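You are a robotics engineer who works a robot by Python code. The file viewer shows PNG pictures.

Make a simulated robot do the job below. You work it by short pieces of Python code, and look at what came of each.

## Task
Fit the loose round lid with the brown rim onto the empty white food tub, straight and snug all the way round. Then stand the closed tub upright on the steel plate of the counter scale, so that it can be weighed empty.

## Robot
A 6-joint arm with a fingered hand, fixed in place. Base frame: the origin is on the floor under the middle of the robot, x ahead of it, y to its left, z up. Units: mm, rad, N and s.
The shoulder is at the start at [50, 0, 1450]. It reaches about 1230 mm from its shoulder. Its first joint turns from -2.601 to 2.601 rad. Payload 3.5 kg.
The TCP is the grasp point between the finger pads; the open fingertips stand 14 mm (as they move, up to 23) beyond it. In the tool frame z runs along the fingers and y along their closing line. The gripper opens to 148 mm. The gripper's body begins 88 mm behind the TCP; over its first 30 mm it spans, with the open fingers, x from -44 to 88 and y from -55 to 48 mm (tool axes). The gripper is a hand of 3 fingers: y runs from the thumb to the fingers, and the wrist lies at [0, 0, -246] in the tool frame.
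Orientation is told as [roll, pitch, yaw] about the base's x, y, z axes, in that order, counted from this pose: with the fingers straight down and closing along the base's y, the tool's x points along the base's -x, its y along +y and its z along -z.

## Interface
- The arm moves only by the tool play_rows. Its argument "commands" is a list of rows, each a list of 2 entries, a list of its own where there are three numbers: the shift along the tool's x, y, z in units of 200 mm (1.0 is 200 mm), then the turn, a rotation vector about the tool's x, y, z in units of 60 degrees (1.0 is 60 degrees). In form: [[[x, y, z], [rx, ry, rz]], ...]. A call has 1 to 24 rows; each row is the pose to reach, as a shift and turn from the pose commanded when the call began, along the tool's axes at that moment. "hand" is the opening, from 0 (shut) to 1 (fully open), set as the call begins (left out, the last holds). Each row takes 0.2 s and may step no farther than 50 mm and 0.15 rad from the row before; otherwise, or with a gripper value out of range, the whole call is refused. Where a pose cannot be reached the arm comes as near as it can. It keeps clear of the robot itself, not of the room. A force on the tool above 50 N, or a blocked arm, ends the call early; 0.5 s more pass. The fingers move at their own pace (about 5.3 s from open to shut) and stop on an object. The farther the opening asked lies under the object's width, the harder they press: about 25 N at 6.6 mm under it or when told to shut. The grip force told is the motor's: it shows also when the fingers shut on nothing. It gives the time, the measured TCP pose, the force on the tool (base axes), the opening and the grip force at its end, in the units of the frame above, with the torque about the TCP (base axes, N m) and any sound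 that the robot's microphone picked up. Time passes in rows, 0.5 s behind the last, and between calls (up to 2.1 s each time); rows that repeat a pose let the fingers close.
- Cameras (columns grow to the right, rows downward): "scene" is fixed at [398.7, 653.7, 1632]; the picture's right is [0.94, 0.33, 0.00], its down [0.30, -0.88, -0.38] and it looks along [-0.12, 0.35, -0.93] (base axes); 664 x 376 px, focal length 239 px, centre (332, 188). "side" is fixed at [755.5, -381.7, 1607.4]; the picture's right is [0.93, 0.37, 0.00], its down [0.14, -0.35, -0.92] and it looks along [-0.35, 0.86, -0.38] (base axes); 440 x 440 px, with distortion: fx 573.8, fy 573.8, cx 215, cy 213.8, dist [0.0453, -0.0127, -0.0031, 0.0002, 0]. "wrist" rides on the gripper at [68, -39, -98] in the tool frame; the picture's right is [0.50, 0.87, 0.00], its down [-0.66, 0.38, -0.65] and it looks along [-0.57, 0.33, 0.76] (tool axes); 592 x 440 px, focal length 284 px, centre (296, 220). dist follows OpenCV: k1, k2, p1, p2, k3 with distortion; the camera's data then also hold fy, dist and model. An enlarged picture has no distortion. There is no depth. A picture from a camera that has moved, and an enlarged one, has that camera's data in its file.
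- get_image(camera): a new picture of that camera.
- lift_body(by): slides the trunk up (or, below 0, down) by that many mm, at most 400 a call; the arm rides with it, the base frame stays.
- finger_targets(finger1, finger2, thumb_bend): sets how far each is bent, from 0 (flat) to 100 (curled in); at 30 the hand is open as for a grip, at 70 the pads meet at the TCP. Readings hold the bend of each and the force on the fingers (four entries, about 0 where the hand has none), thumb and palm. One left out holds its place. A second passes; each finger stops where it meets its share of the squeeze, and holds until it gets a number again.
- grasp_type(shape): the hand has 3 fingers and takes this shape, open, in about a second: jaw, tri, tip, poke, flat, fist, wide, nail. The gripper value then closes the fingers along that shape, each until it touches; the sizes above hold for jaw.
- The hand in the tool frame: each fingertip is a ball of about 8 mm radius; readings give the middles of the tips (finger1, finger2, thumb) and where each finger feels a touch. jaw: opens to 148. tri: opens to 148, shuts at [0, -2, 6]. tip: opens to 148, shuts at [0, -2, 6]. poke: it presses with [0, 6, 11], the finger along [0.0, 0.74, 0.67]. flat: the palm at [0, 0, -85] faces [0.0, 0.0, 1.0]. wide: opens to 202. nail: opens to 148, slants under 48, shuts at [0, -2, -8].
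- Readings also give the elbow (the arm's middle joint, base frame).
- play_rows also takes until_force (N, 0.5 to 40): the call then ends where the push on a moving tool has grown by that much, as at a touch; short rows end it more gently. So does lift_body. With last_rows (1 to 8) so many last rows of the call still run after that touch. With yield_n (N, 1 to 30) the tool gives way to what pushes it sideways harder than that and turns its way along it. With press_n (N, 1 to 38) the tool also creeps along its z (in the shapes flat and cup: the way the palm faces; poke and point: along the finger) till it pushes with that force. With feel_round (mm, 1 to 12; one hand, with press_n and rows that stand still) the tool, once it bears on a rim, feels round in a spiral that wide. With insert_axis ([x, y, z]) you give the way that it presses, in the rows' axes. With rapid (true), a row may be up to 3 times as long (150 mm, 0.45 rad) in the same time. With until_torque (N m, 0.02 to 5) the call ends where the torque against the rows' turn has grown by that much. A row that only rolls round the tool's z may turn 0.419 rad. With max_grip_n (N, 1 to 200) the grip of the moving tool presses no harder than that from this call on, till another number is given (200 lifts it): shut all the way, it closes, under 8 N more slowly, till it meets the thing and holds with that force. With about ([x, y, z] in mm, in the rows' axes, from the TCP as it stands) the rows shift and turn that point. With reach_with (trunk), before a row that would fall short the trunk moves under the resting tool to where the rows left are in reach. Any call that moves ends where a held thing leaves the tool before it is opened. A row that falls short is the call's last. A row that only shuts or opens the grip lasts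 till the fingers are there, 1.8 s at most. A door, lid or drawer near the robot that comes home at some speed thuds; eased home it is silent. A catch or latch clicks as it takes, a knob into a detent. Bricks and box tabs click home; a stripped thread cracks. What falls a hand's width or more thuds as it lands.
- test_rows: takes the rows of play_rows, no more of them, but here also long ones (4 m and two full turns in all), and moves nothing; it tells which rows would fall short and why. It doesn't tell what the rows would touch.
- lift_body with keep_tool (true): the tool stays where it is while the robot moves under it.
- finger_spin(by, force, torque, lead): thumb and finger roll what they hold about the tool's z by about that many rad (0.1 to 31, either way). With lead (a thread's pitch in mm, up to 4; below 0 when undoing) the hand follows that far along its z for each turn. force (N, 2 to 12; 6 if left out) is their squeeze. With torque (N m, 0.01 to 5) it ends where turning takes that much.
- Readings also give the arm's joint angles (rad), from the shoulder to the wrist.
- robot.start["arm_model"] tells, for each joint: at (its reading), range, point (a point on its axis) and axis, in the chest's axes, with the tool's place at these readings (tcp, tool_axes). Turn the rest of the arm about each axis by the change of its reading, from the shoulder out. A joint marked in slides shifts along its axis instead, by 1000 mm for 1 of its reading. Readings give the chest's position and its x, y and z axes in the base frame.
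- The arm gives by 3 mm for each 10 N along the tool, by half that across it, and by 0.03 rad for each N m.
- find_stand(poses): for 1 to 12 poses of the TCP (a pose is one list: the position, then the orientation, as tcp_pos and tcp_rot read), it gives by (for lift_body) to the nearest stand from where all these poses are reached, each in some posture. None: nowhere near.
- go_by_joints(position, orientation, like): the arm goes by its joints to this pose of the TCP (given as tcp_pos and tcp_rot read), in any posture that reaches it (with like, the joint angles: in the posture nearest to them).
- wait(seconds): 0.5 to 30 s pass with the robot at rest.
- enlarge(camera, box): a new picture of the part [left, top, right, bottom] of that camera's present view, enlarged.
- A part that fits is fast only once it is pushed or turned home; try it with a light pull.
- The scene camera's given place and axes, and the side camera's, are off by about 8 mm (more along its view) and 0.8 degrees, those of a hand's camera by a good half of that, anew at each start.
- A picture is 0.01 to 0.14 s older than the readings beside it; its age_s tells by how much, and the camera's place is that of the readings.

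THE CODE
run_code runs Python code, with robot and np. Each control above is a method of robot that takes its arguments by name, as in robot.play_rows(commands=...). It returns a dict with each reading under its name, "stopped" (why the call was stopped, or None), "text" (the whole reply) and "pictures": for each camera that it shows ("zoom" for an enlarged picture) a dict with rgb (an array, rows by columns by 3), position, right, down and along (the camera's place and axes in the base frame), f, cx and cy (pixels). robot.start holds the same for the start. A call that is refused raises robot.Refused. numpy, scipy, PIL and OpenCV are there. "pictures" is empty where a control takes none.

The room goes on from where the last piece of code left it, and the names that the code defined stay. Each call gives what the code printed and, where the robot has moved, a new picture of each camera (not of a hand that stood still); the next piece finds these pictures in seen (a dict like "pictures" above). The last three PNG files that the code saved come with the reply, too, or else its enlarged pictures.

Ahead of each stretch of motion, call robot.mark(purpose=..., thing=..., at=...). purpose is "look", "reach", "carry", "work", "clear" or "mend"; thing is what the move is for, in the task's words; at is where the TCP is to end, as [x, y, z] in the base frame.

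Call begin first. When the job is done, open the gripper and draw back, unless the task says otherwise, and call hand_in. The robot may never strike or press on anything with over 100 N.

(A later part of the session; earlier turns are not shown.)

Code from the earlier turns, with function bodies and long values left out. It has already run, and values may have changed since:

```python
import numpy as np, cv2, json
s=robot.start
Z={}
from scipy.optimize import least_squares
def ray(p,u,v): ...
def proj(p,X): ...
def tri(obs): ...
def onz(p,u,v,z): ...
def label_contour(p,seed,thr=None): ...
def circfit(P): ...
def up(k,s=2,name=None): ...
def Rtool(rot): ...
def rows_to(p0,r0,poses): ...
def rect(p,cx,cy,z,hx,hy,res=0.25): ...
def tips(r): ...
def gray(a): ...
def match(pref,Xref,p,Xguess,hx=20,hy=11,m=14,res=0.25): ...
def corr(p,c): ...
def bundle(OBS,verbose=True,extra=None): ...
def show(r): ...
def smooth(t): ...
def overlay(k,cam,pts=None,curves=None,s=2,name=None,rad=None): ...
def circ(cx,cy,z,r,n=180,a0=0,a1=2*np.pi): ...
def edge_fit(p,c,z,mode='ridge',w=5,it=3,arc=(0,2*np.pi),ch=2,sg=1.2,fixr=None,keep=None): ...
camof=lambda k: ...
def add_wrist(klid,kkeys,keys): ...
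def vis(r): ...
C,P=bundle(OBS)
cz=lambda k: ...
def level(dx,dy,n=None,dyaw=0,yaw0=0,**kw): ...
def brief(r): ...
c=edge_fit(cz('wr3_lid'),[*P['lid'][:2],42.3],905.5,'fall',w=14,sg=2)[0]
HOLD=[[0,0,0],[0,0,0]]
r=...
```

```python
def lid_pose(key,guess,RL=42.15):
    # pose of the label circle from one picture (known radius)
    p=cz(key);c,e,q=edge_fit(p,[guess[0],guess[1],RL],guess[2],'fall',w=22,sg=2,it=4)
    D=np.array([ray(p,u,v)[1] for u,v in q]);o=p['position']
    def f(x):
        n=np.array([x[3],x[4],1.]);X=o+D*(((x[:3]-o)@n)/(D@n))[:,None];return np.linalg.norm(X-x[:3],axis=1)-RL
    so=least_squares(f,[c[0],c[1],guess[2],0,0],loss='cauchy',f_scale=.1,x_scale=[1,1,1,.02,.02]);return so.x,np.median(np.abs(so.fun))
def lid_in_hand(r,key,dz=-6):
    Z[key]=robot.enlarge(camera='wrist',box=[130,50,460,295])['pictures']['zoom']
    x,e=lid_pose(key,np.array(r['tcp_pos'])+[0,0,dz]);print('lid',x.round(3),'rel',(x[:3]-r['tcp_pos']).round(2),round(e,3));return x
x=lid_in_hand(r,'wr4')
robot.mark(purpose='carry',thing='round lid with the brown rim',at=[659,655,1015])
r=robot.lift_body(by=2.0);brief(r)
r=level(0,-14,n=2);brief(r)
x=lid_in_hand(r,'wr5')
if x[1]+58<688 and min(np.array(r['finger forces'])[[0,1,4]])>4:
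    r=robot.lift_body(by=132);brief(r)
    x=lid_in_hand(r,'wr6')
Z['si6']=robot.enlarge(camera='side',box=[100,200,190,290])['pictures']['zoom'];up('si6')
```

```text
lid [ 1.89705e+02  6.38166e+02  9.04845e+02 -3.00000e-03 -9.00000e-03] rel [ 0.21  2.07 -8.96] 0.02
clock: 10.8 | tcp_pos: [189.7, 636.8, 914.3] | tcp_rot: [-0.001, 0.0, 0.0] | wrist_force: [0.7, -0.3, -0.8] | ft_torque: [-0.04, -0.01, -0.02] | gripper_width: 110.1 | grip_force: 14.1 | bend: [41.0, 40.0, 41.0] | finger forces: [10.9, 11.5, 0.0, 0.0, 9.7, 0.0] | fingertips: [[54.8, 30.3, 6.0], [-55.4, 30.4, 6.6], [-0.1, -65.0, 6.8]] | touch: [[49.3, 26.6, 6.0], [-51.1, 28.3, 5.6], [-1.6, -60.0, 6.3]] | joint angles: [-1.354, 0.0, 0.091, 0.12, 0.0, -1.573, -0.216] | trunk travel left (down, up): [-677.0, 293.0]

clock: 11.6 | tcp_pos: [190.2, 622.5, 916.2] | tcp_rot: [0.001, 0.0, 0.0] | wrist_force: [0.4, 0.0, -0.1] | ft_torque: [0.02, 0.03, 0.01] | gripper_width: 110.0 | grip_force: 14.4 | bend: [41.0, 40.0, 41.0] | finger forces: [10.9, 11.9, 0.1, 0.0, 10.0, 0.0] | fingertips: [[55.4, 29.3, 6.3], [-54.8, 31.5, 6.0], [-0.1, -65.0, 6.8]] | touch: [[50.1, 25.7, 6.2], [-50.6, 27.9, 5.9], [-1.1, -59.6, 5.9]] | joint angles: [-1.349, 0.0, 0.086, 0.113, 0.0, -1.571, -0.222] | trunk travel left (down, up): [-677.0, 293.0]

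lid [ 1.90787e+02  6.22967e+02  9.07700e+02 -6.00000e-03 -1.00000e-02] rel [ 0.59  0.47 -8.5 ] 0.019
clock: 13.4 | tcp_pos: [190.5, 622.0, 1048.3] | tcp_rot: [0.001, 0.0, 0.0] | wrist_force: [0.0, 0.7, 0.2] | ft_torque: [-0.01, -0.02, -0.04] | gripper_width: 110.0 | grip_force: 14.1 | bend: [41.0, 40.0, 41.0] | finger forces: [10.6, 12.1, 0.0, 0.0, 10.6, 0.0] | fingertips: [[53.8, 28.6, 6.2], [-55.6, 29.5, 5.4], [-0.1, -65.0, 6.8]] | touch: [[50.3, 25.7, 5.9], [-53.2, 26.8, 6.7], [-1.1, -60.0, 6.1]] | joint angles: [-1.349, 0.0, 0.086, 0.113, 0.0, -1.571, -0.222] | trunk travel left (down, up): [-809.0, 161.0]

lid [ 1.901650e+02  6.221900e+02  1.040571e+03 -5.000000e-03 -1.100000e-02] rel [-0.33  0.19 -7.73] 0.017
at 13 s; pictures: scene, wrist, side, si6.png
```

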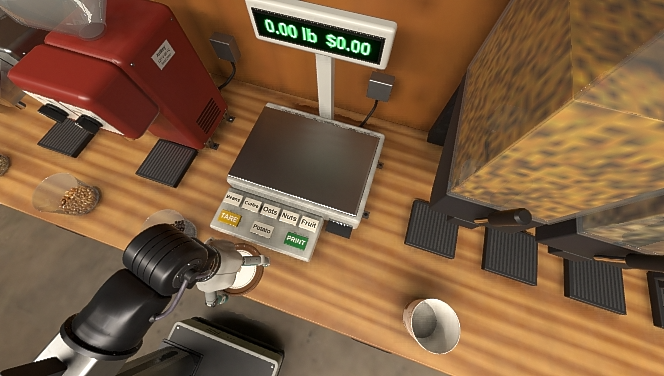

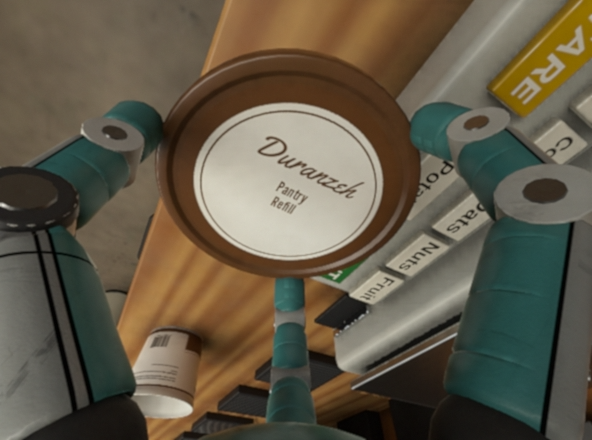

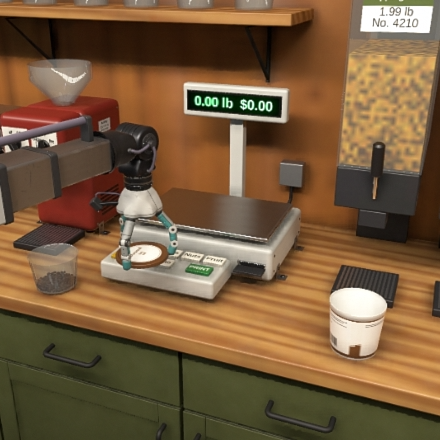

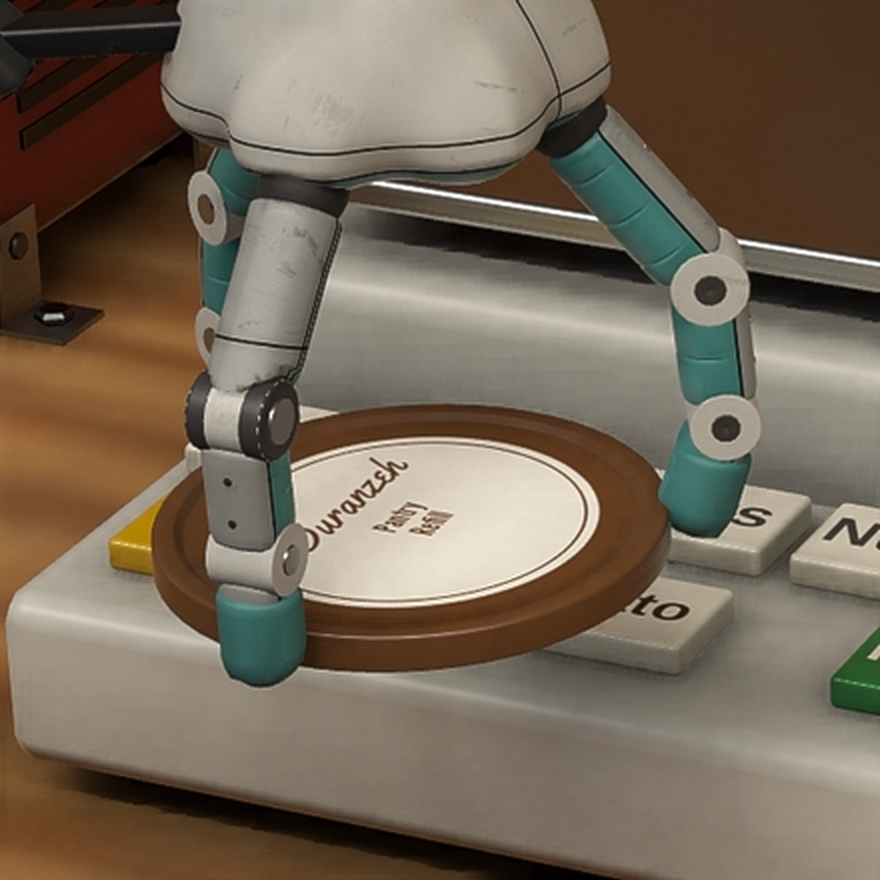

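```python
r6=r
print('handle',tri([(s['pictures']['scene'],522,216),(s['pictures']['side'],379,146)]))
Z['wr6_tub']=robot.enlarge(camera='wrist',box=[95,318,240,428])['pictures']['zoom']
for z in (1005,1007,1009):
    print(z,[ (edge_fit(cz(k),[*P['tub'][:2],54],z,w=14)[0].round(2)) for k in ('wr6_tub','wr1_tub','sc_tub','si_tub')])
robot.mark(purpose='carry',thing='round lid with the brown rim',at=[659,654,1015])
r=level(658.8-190.3,654.0-622.3,n=16);brief(r);r7=r
x=lid_in_hand(r,'wr7')
Z['wr7b']=robot.enlarge(camera='wrist',box=[130,0,460,245])['pictures']['zoom']
Z['si7']=robot.enlarge(camera='side',box=[305,255,415,365])['pictures']['zoom']
Z['sc7']=robot.enlarge(camera='scene',box=[390,285,490,370])['pictures']['zoom']
up('wr7b');up('si7');up('sc7')
```

```text
handle (array([ 636.9,  838.9, 1278.2]), [3.0, 3.0])
1005 [array([659.78, 653.74,  54.99]), array([660.08, 654.86,  54.8 ]), array([659.81, 654.55,  54.61]), array([659.91, 654.64,  54.74])]
1007 [array([652.09, 652.77,  54.21]), array([656.3 , 654.58,  54.42]), array([658.99, 654.56,  54.43]), array([660.26, 651.22,  54.56])]
1009 [array([644.41, 651.79,  53.43]), array([652.52, 654.3 ,  54.05]), array([658.16, 654.59,  54.25]), array([660.61, 647.79,  54.38])]
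clock: 16.8 | tcp_pos: [659.0, 653.8, 1048.4] | tcp_rot: [0.001, 0.001, 0.0] | wrist_force: [-0.1, -0.2, 0.1] | ft_torque: [0.01, 0.01, -0.01] | gripper_width: 111.0 | grip_force: 14.5 | bend: [41.0, 40.0, 41.0] | finger forces: [10.4, 12.1, 0.0, 0.0, 11.2, 0.0] | fingertips: [[53.8, 28.6, 6.2], [-56.4, 28.5, 6.0], [0.1, -65.5, 6.6]] | touch: [[49.5, 26.0, 6.2], [-52.1, 26.1, 6.0], [-1.9, -61.2, 5.6]] | joint angles: [-0.82, 0.0, 0.215, 0.239, 0.0, -1.573, -0.75] | trunk travel left (down, up): [-809.0, 161.0]

lid [ 6.602060e+02  6.533550e+02  1.039897e+03  3.000000e-03 -8.000000e-03] rel [ 1.21 -0.44 -8.5 ] 0.021
at 17 s; pictures: scene, wrist, side, wr7b.png, si7.png, sc7.png
```

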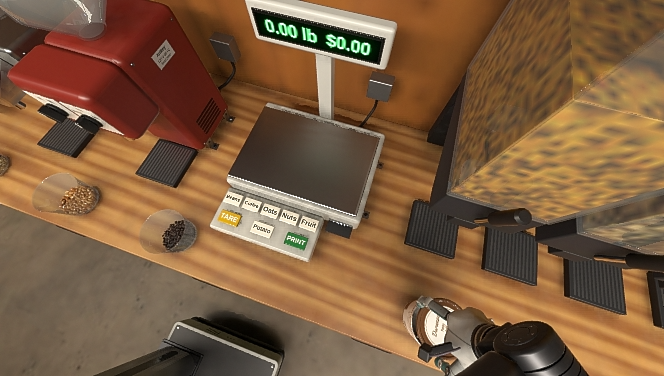

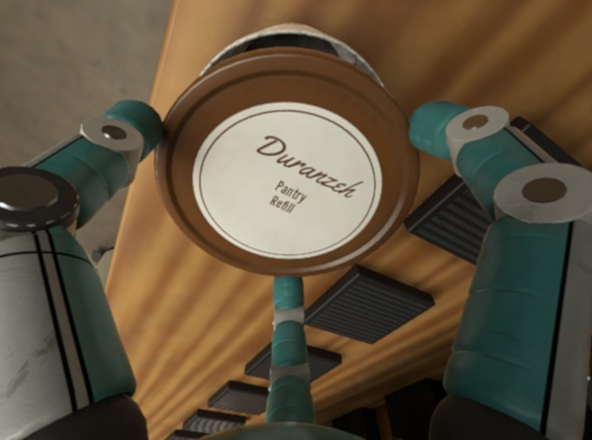

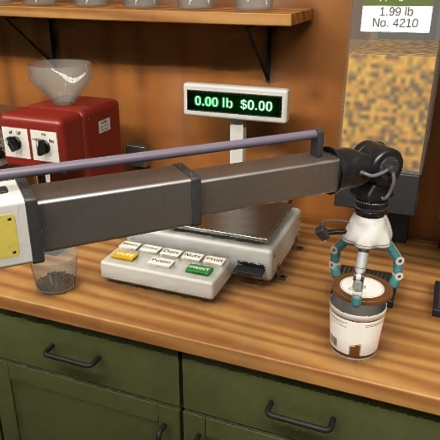

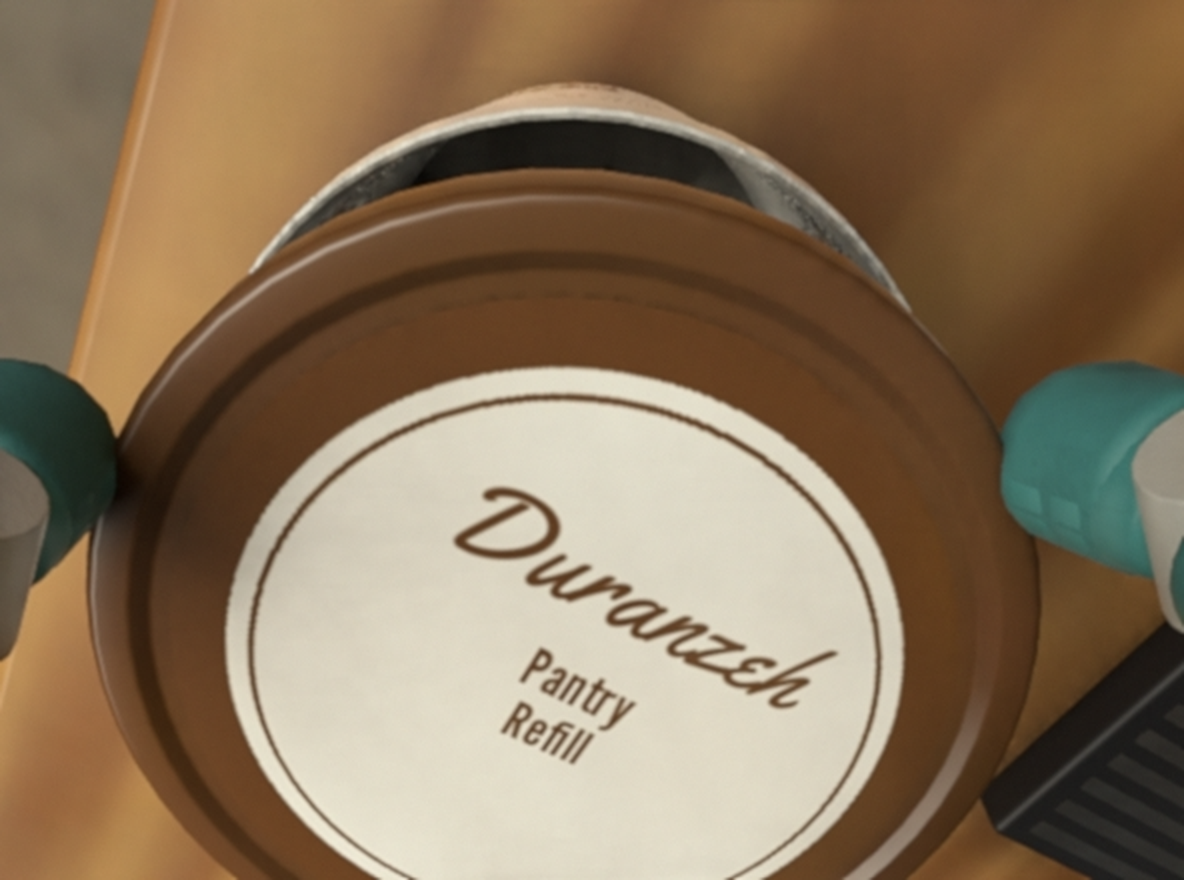

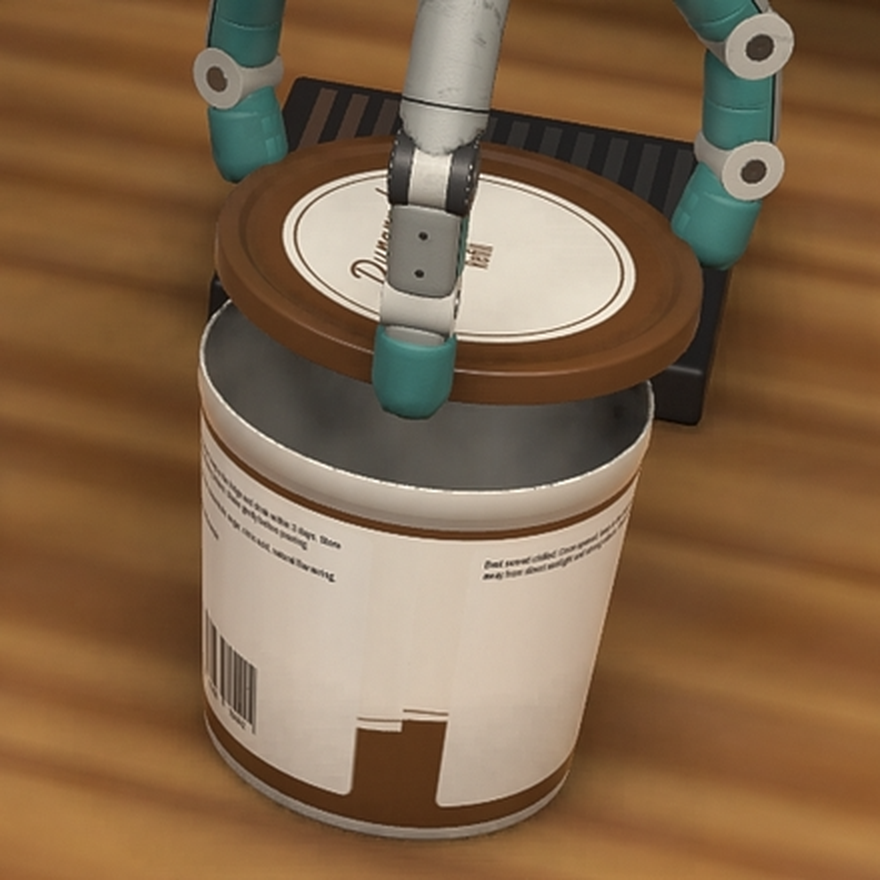

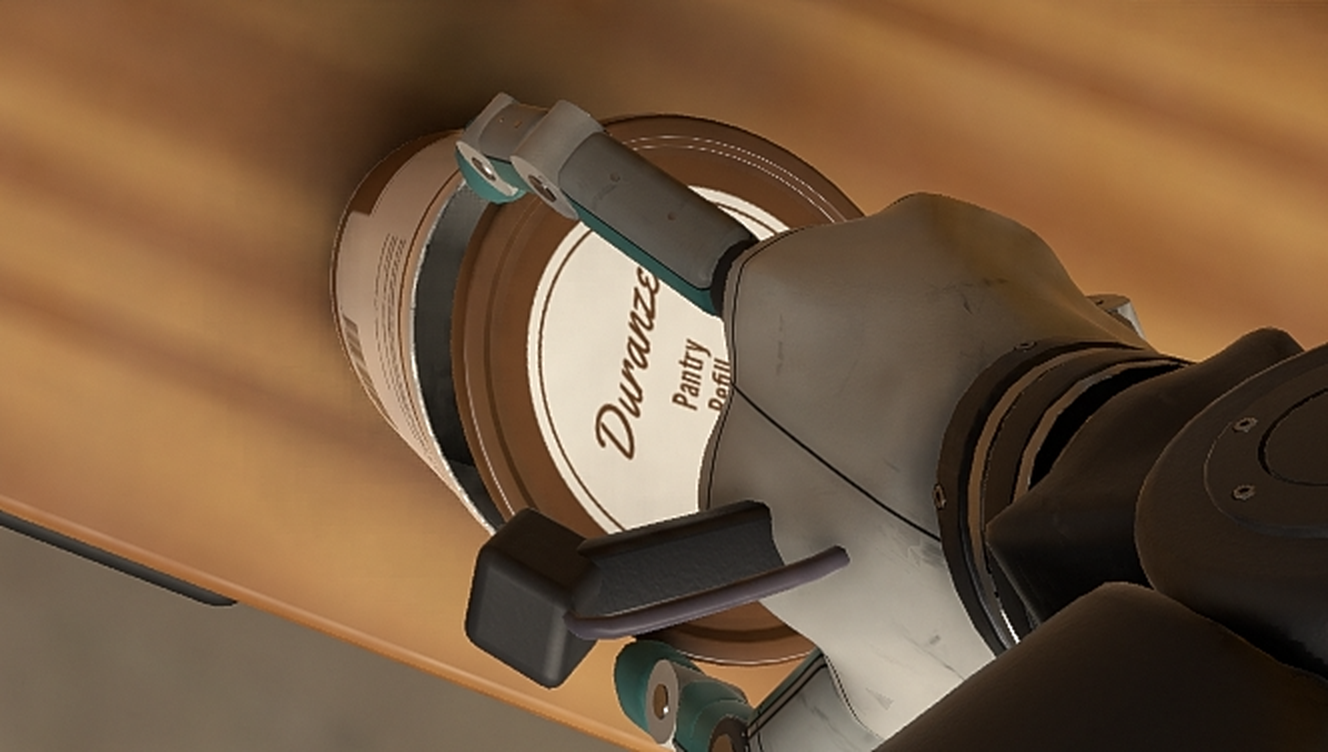

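```python
def rel_measure(ksi,ksc,zl):
    a=edge_fit(cz(ksi),[660,654,42.2],zl,'fall',w=8,sg=1.5,keep=lambda q:(q[:,0]<185)|(q[:,0]>245))
    b=edge_fit(cz(ksc),[660,654,42.2],zl,'fall',w=8,sg=1.5,arc=(np.radians(60),np.radians(225)),fixr=42.3)
    print('side',a[0].round(2),round(a[1],3),'scene',b[0].round(2),round(b[1],3))
    L=tri([(cz(ksi),*proj(cz(ksi),[*a[0][:2],zl])[0]),(cz(ksc),*proj(cz(ksc),[*b[0][:2],zl])[0])]);return L
L=rel_measure('si7','sc7',1039.5);print('lid',L)
a=edge_fit(cz('si_tub'),[660,654.6,54.6],1005)[0];b=edge_fit(cz('sc_tub'),[660,654.6,54.6],1005)[0]
TB=tri([(cz('si_tub'),*proj(cz('si_tub'),[*a[:2],1005])[0]),(cz('sc_tub'),*proj(cz('sc_tub'),[*b[:2],1005])[0])]);print('tub',TB)
for z in (1005,1007,1009):
    w=edge_fit(cz('wr7b'),[660,654.6,54.5],z,w=10,sg=3,arc=(np.radians(160),np.radians(260)),fixr=54.5);print(z,w[0].round(2),w[1])
print(lid_pose('wr7b',x[:3]))
overlay('wr7b','wrist',curves=[circ(*TB[0],54.6),circ(*L[0],42.2)]);overlay('sc7','scene',curves=[circ(*TB[0],54.6),circ(*L[0],42.2)]);overlay('si7','side',curves=[circ(*TB[0],54.6),circ(*L[0],42.2)])
```

```text
side [664.29 656.55  42.72] 0.245 scene [664.22 656.56  42.3 ] 0.09
lid (array([ 664.3,  656.6, 1039.5]), [0.0, 0.0])
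tub (array([ 659.9,  654.6, 1005. ]), [0.1, 0.1])
1005 [660.59 655.72  54.5 ] 0.3158875423553127
1007 [660.21 655.75  54.5 ] 0.37535964126100296
1009 [659.9  655.62  54.5 ] 0.3873220437955638
(array([ 6.60205080e+02,  6.53349092e+02,  1.03988519e+03,  2.96448474e-03,
       -8.85997737e-03]), np.float64(0.0196695951064072))
at 17 s; pictures: wr7b.png, sc7.png, si7.png
```

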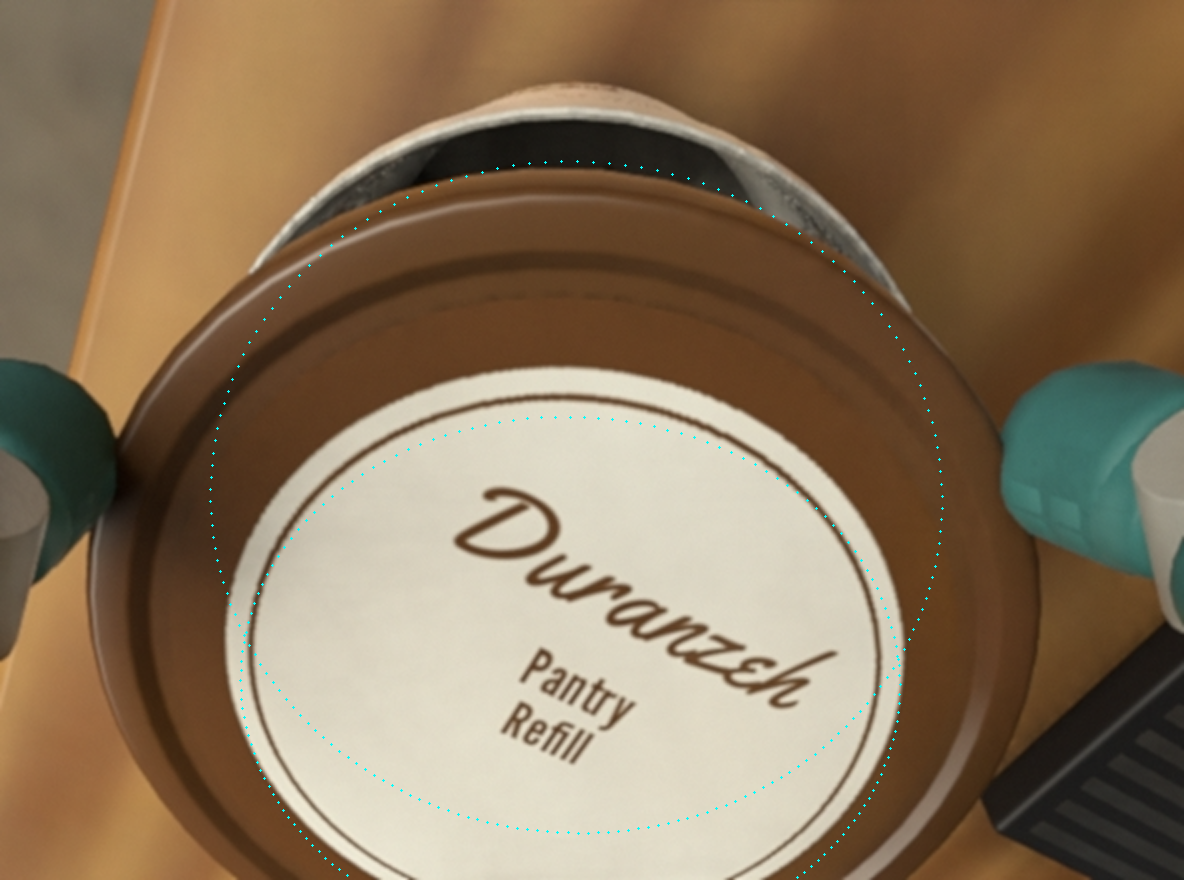

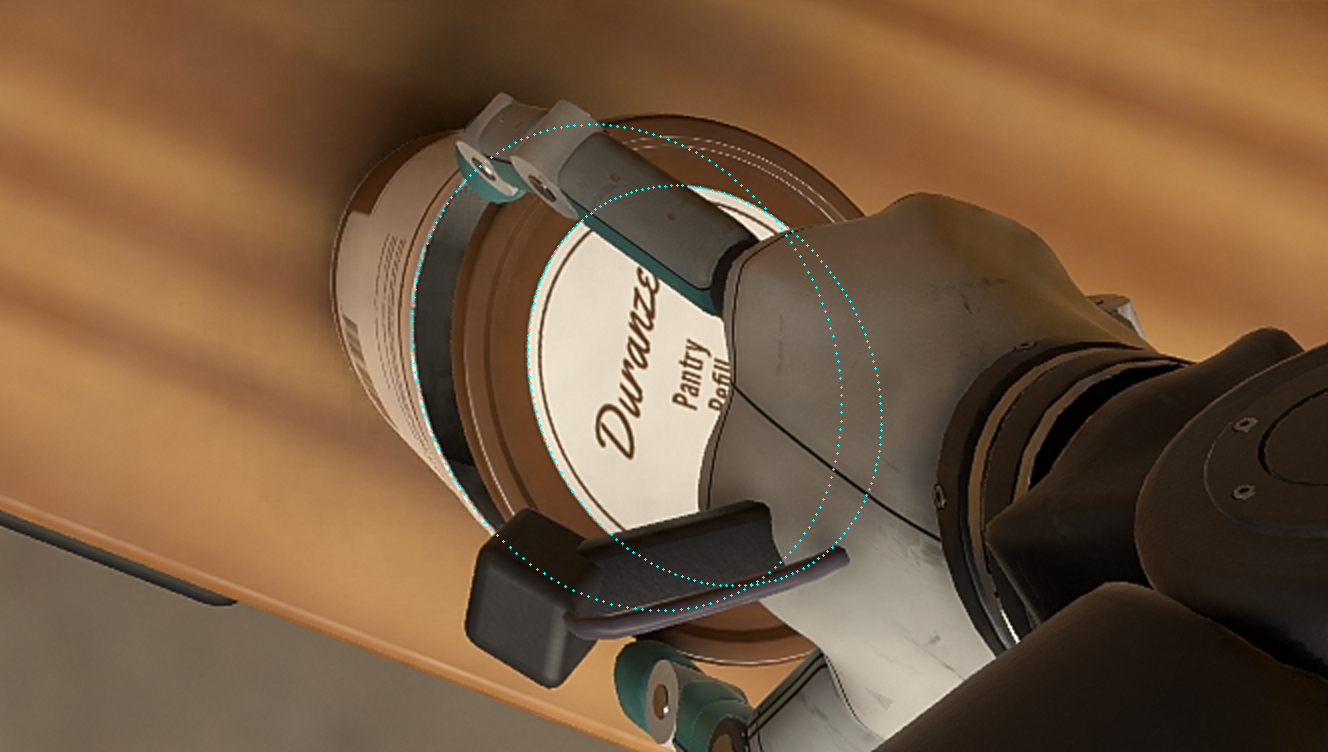

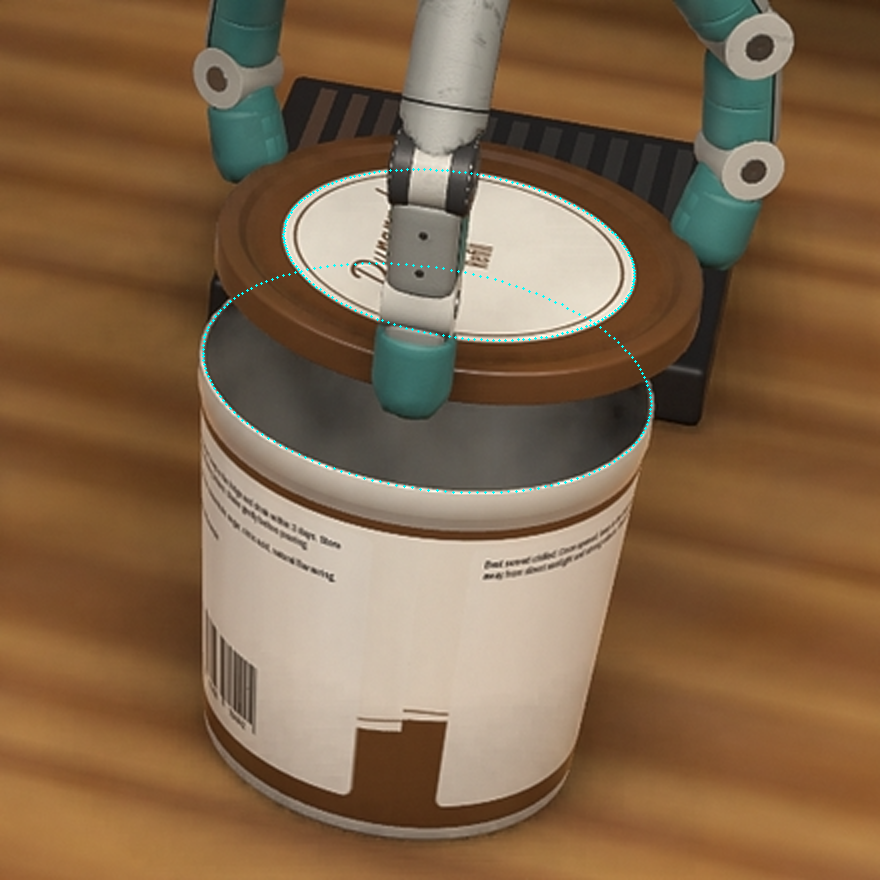

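```python
for z in (1005,1007):
    w=edge_fit(cz('wr7b'),[655.7,651.4,54.5],z,w=8,sg=3,arc=(np.radians(160),np.radians(260)),fixr=54.3);print(z,w[0].round(2),w[1])
dw=x[:2]-w[0][:2];df=L[0][:2]-TB[0][:2];print(dw,df)
assert np.linalg.norm(dw-df)<1.5
d=-(dw+df)/2
robot.mark(purpose='carry',thing='round lid with the brown rim',at=[654.6,651.8,1015])
r=level(d[0],d[1],n=1);brief(r)
r=robot.lift_body(by=-21);brief(r);r8=r
Z['wr8b']=robot.enlarge(camera='wrist',box=[130,0,460,245])['pictures']['zoom']
Z['si8']=robot.enlarge(camera='side',box=[305,255,415,365])['pictures']['zoom']
Z['sc8']=robot.enlarge(camera='scene',box=[390,285,490,370])['pictures']['zoom']
L=rel_measure('si8','sc8',1018.5);print('lid',L,L[0]-TB[0])
overlay('sc8','scene',curves=[circ(*TB[0],54.6),circ(*L[0],42.2)]);up('si8')
```

```text
1005 [655.63 651.16  54.3 ] 0.06331896584771357
1007 [655.5  651.08  54.3 ] 0.07586047632335635
[4.71098914 2.27444745] [4.4 2. ]
clock: 17.4 | tcp_pos: [653.9, 652.8, 1048.3] | tcp_rot: [0.001, 0.0, 0.0] | wrist_force: [-0.1, 0.3, -0.5] | ft_torque: [0.0, -0.01, -0.01] | gripper_width: 111.0 | grip_force: 13.2 | bend: [41.0, 40.0, 41.0] | finger forces: [10.5, 12.1, 0.0, 0.0, 11.3, 0.0] | fingertips: [[53.8, 28.6, 6.2], [-56.4, 28.5, 6.0], [0.1, -65.5, 6.6]] | touch: [[49.2, 26.0, 6.5], [-51.0, 26.0, 6.1], [-1.1, -61.1, 5.8]] | joint angles: [-0.824, 0.0, 0.213, 0.237, 0.0, -1.571, -0.747] | trunk travel left (down, up): [-809.0, 161.0]

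clock: 18.2 | tcp_pos: [654.2, 651.6, 1026.2] | tcp_rot: [0.001, 0.0, 0.0] | wrist_force: [-0.2, -0.1, 0.0] | ft_torque: [0.01, 0.01, 0.01] | gripper_width: 111.0 | grip_force: 13.7 | bend: [41.0, 40.0, 41.0] | finger forces: [10.4, 12.1, 0.0, 0.1, 11.3, 0.0] | fingertips: [[53.8, 28.6, 6.2], [-56.4, 28.5, 6.0], [0.1, -65.5, 6.6]] | touch: [[50.1, 26.4, 5.7], [-51.9, 26.5, 6.6], [-0.6, -61.1, 6.0]] | joint angles: [-0.824, 0.0, 0.213, 0.237, 0.0, -1.571, -0.747] | trunk travel left (down, up): [-788.0, 182.0]

side [659.81 653.33  42.63] 0.207 scene [659.27 654.86  42.3 ] 0.049
lid (array([ 659.6,  654.9, 1017.6]), [0.0, 0.0]) [-0.3  0.3 12.6]
at 18 s; pictures: scene, wrist, side, sc8.png, si8.png
```

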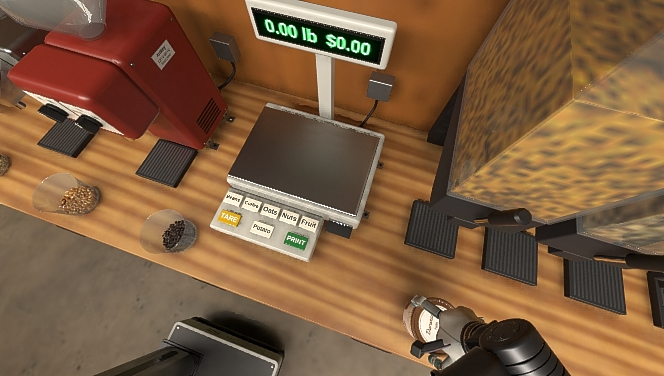

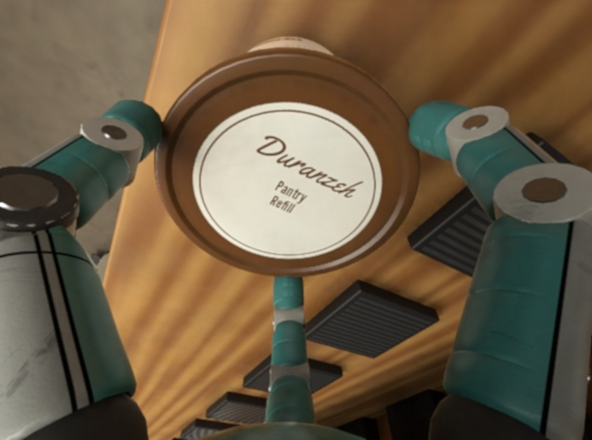

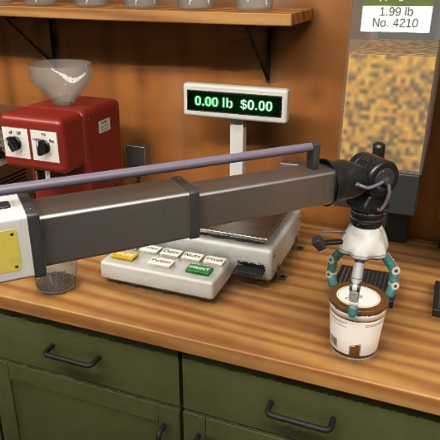

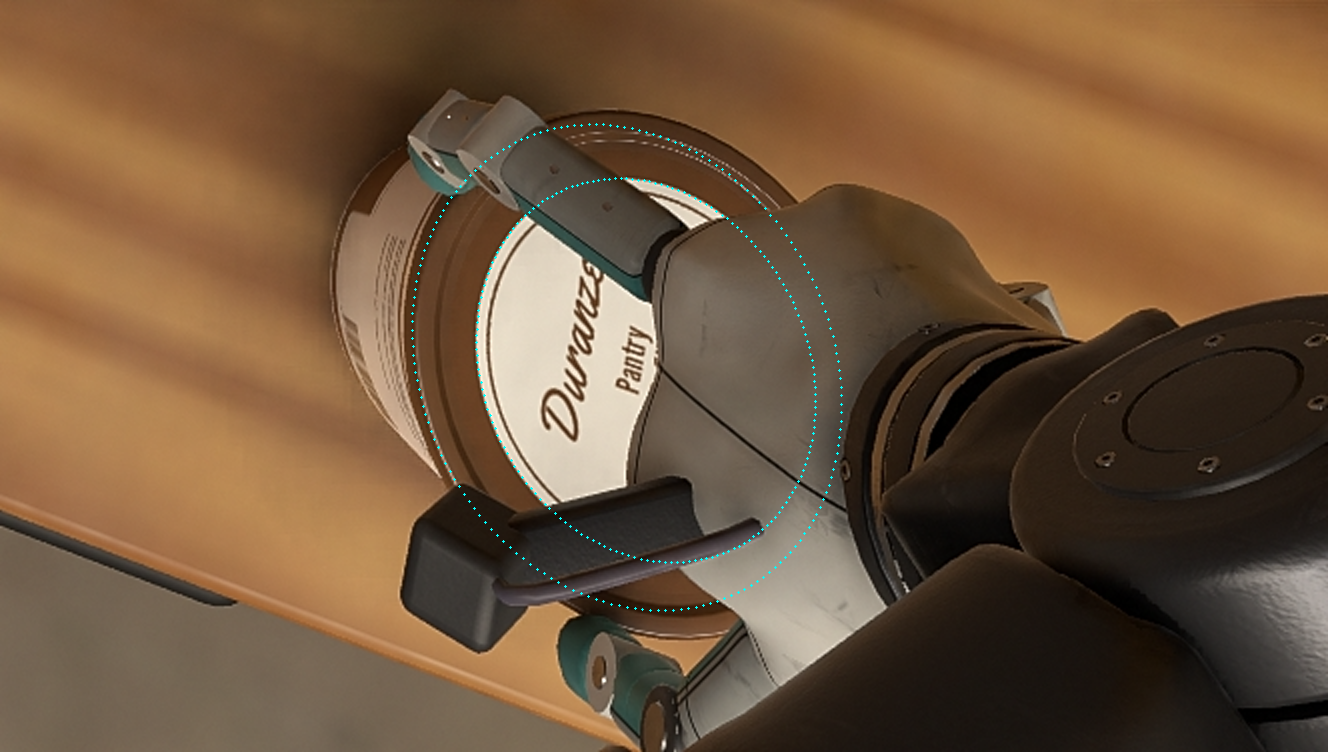

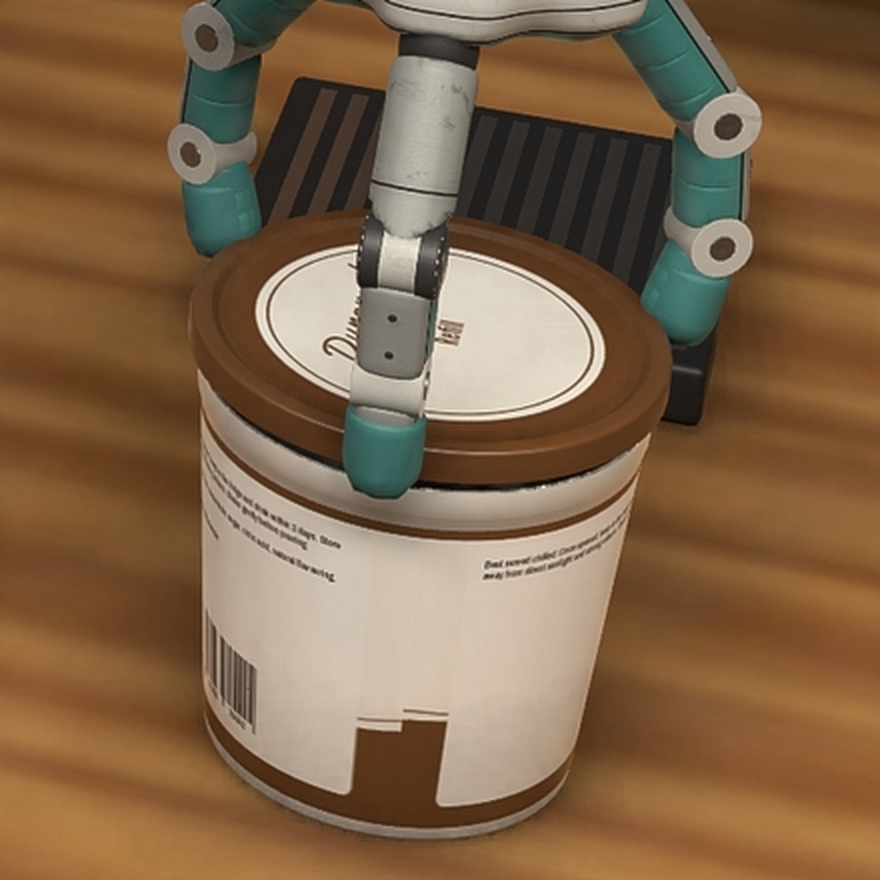

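```python
robot.mark(purpose='work',thing='round lid onto the white food tub',at=[654.3,652,1014])
r=robot.lift_body(by=-14,until_force=14);brief(r);r9=r
def look(n,zl):
    Z['si%s'%n]=robot.enlarge(camera='side',box=[305,255,415,365])['pictures']['zoom']
    Z['sc%s'%n]=robot.enlarge(camera='scene',box=[390,285,490,370])['pictures']['zoom']
    L=rel_measure('si%s'%n,'sc%s'%n,zl);print('lid',L,L[0]-TB[0]);up('si%s'%n);up('sc%s'%n);return L
L=look(9,r['tcp_pos'][2]-8)
x=lid_in_hand(r,'wr9')
```

```text
clock: 19.8 | tcp_pos: [654.2, 652.0, 1017.4] | tcp_rot: [-0.009, -0.014, 0.002] | wrist_force: [-0.4, -0.6, 7.7] | ft_torque: [-0.16, -0.18, -0.05] | gripper_width: 111.7 | grip_force: 14.4 | bend: [41.0, 40.0, 41.0] | finger forces: [11.5, 12.3, 0.1, 0.0, 9.9, 0.0] | fingertips: [[53.8, 28.6, 6.2], [-56.1, 30.0, 5.7], [0.1, -65.5, 6.6]] | touch: [[49.6, 26.5, 6.6], [-51.2, 26.8, 6.4], [-1.0, -61.4, 5.7]] | joint angles: [-0.829, 0.0, 0.213, 0.237, -0.017, -1.569, -0.744] | trunk travel left (down, up): [-777.0, 193.0] | stopped: the force on the tool changed by as much as was asked; the commanded pose is now the measured one

side [658.37 657.91  42.13] 0.615 scene [659.21 655.18  42.3 ] 0.104
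lid (array([ 658.6,  655.2, 1010.9]), [0.0, 0.0]) [-1.3  0.6  5.9]
lid [ 6.54079e+02  6.51878e+02  1.01045e+03 -3.40000e-02  4.70000e-02] rel [-0.12 -0.12 -6.95] 0.016
at 20 s; pictures: scene, wrist, side, si9.png, sc9.png
```

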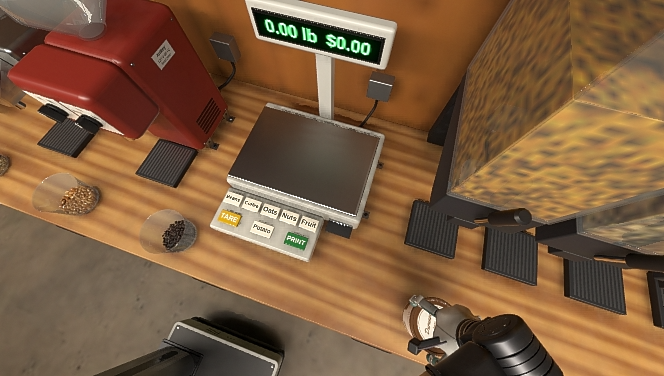

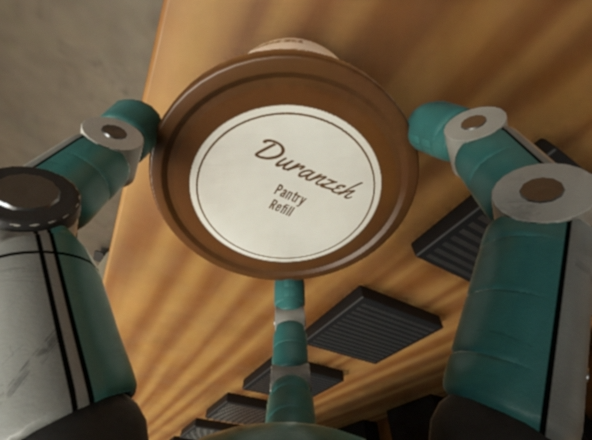

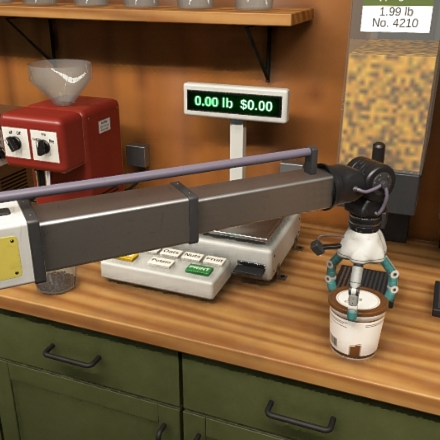

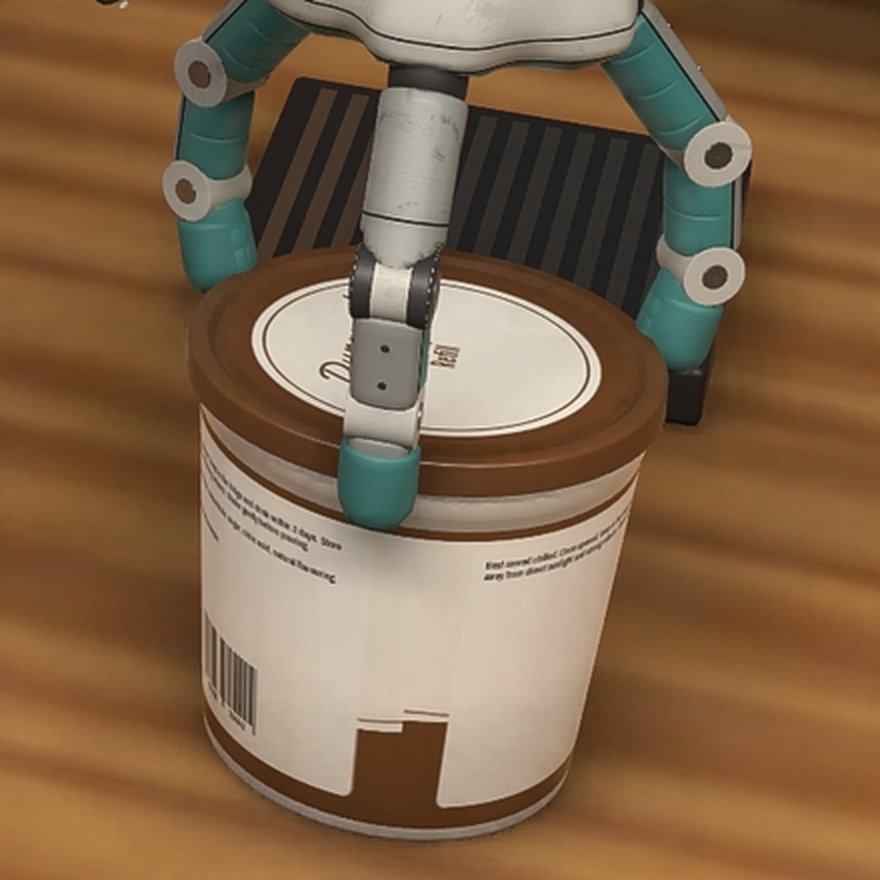

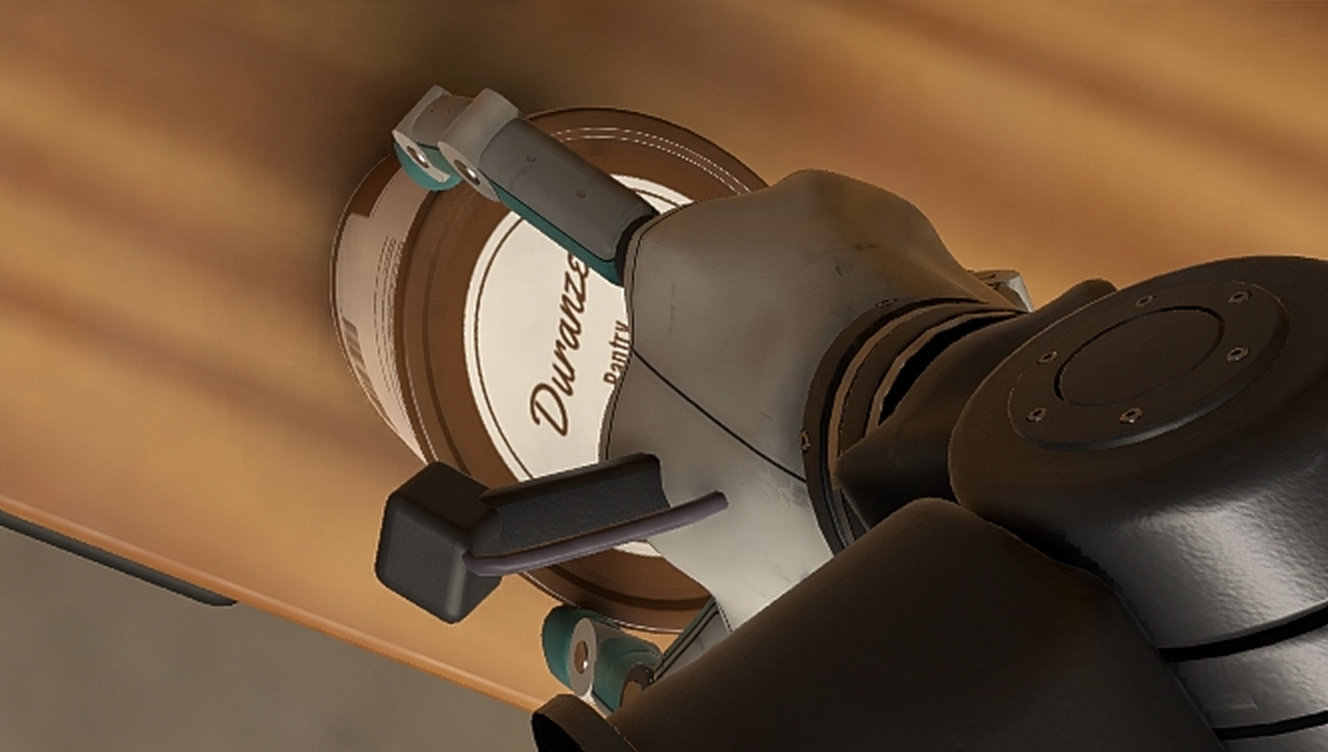

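```python
def lid_pose2(ksi,ksc,zl,n=None):
    a=edge_fit(cz(ksi),[660,654,42.2],zl,'fall',w=8,sg=1.5,keep=lambda q:(q[:,0]<168)|(q[:,0]>228))
    b=edge_fit(cz(ksc),[660,654,42.2],zl,'fall',w=8,sg=1.5,arc=(np.radians(60),np.radians(225)),fixr=42.4)
    S=[(cz(k)['position'],np.array([ray(cz(k),u,v)[1] for u,v in q[2]])) for k,q in ((ksi,a),(ksc,b))]
    def f(x):
        nn=np.array([x[3],x[4],1.]);out=[]
        for o,D in S:
            X=o+D*(((x[:3]-o)@nn)/(D@nn))[:,None];out.append(np.linalg.norm(X-x[:3],axis=1)-x[5])
        return np.concatenate(out)
    so=least_squares(f,[*a[0][:2],zl,0,0,42.4],loss='cauchy',f_scale=.15,x_scale=[1,1,1,.02,.02,1])
    return so.x,np.median(np.abs(so.fun))
np.set_printoptions(suppress=True)
for n,z in ((7,1039.5),(8,1017.6),(9,1011)):
    xx,e=lid_pose2('si%d'%n,'sc%d'%n,z);print(n,(xx[:3]-TB[0]).round(2),xx[3:].round(3),round(e,3))
def shift(k0,k1,box):
    l,t,rr,b=box;A=cv2.cvtColor(Z[k0]['rgb'],cv2.COLOR_RGB2GRAY).astype(np.float32);B=cv2.cvtColor(Z[k1]['rgb'],cv2.COLOR_RGB2GRAY).astype(np.float32)
    W=np.array([[1,0,l],[0,1,t]],np.float32);cc,W=cv2.findTransformECC(A[t:b,l:rr],B,W,cv2.MOTION_TRANSLATION,(3,100,1e-6),None,3);return (W[:,2]-[l,t]).round(2),round(cc,3)
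print('tub px shifts (2 px/mm): low',shift('si7','si9',(160,345,240,415)),'upper right',shift('si7','si9',(238,275,290,300)),'scene',shift('sc7','sc9',(162,90,190,180)))
Z['si9z']=robot.enlarge(camera='side',box=[321,270,395,344])['pictures']['zoom'];up('si9z',3)
```

```text
7 [ 4.37  1.88 34.55] [ 0.004 -0.013 42.417] 0.026
8 [-0.24  0.22 12.63] [ 0.003 -0.013 42.417] 0.028
9 [-0.53  0.38  5.45] [-0.032  0.04  42.417] 0.026
tub px shifts (2 px/mm): low (array([0.22, 0.43]), 0.999) upper right (array([0.34, 0.39]), 0.991) scene (array([-0.39,  0.8 ]), 0.997)
at 20 s; pictures: si9z.png
```

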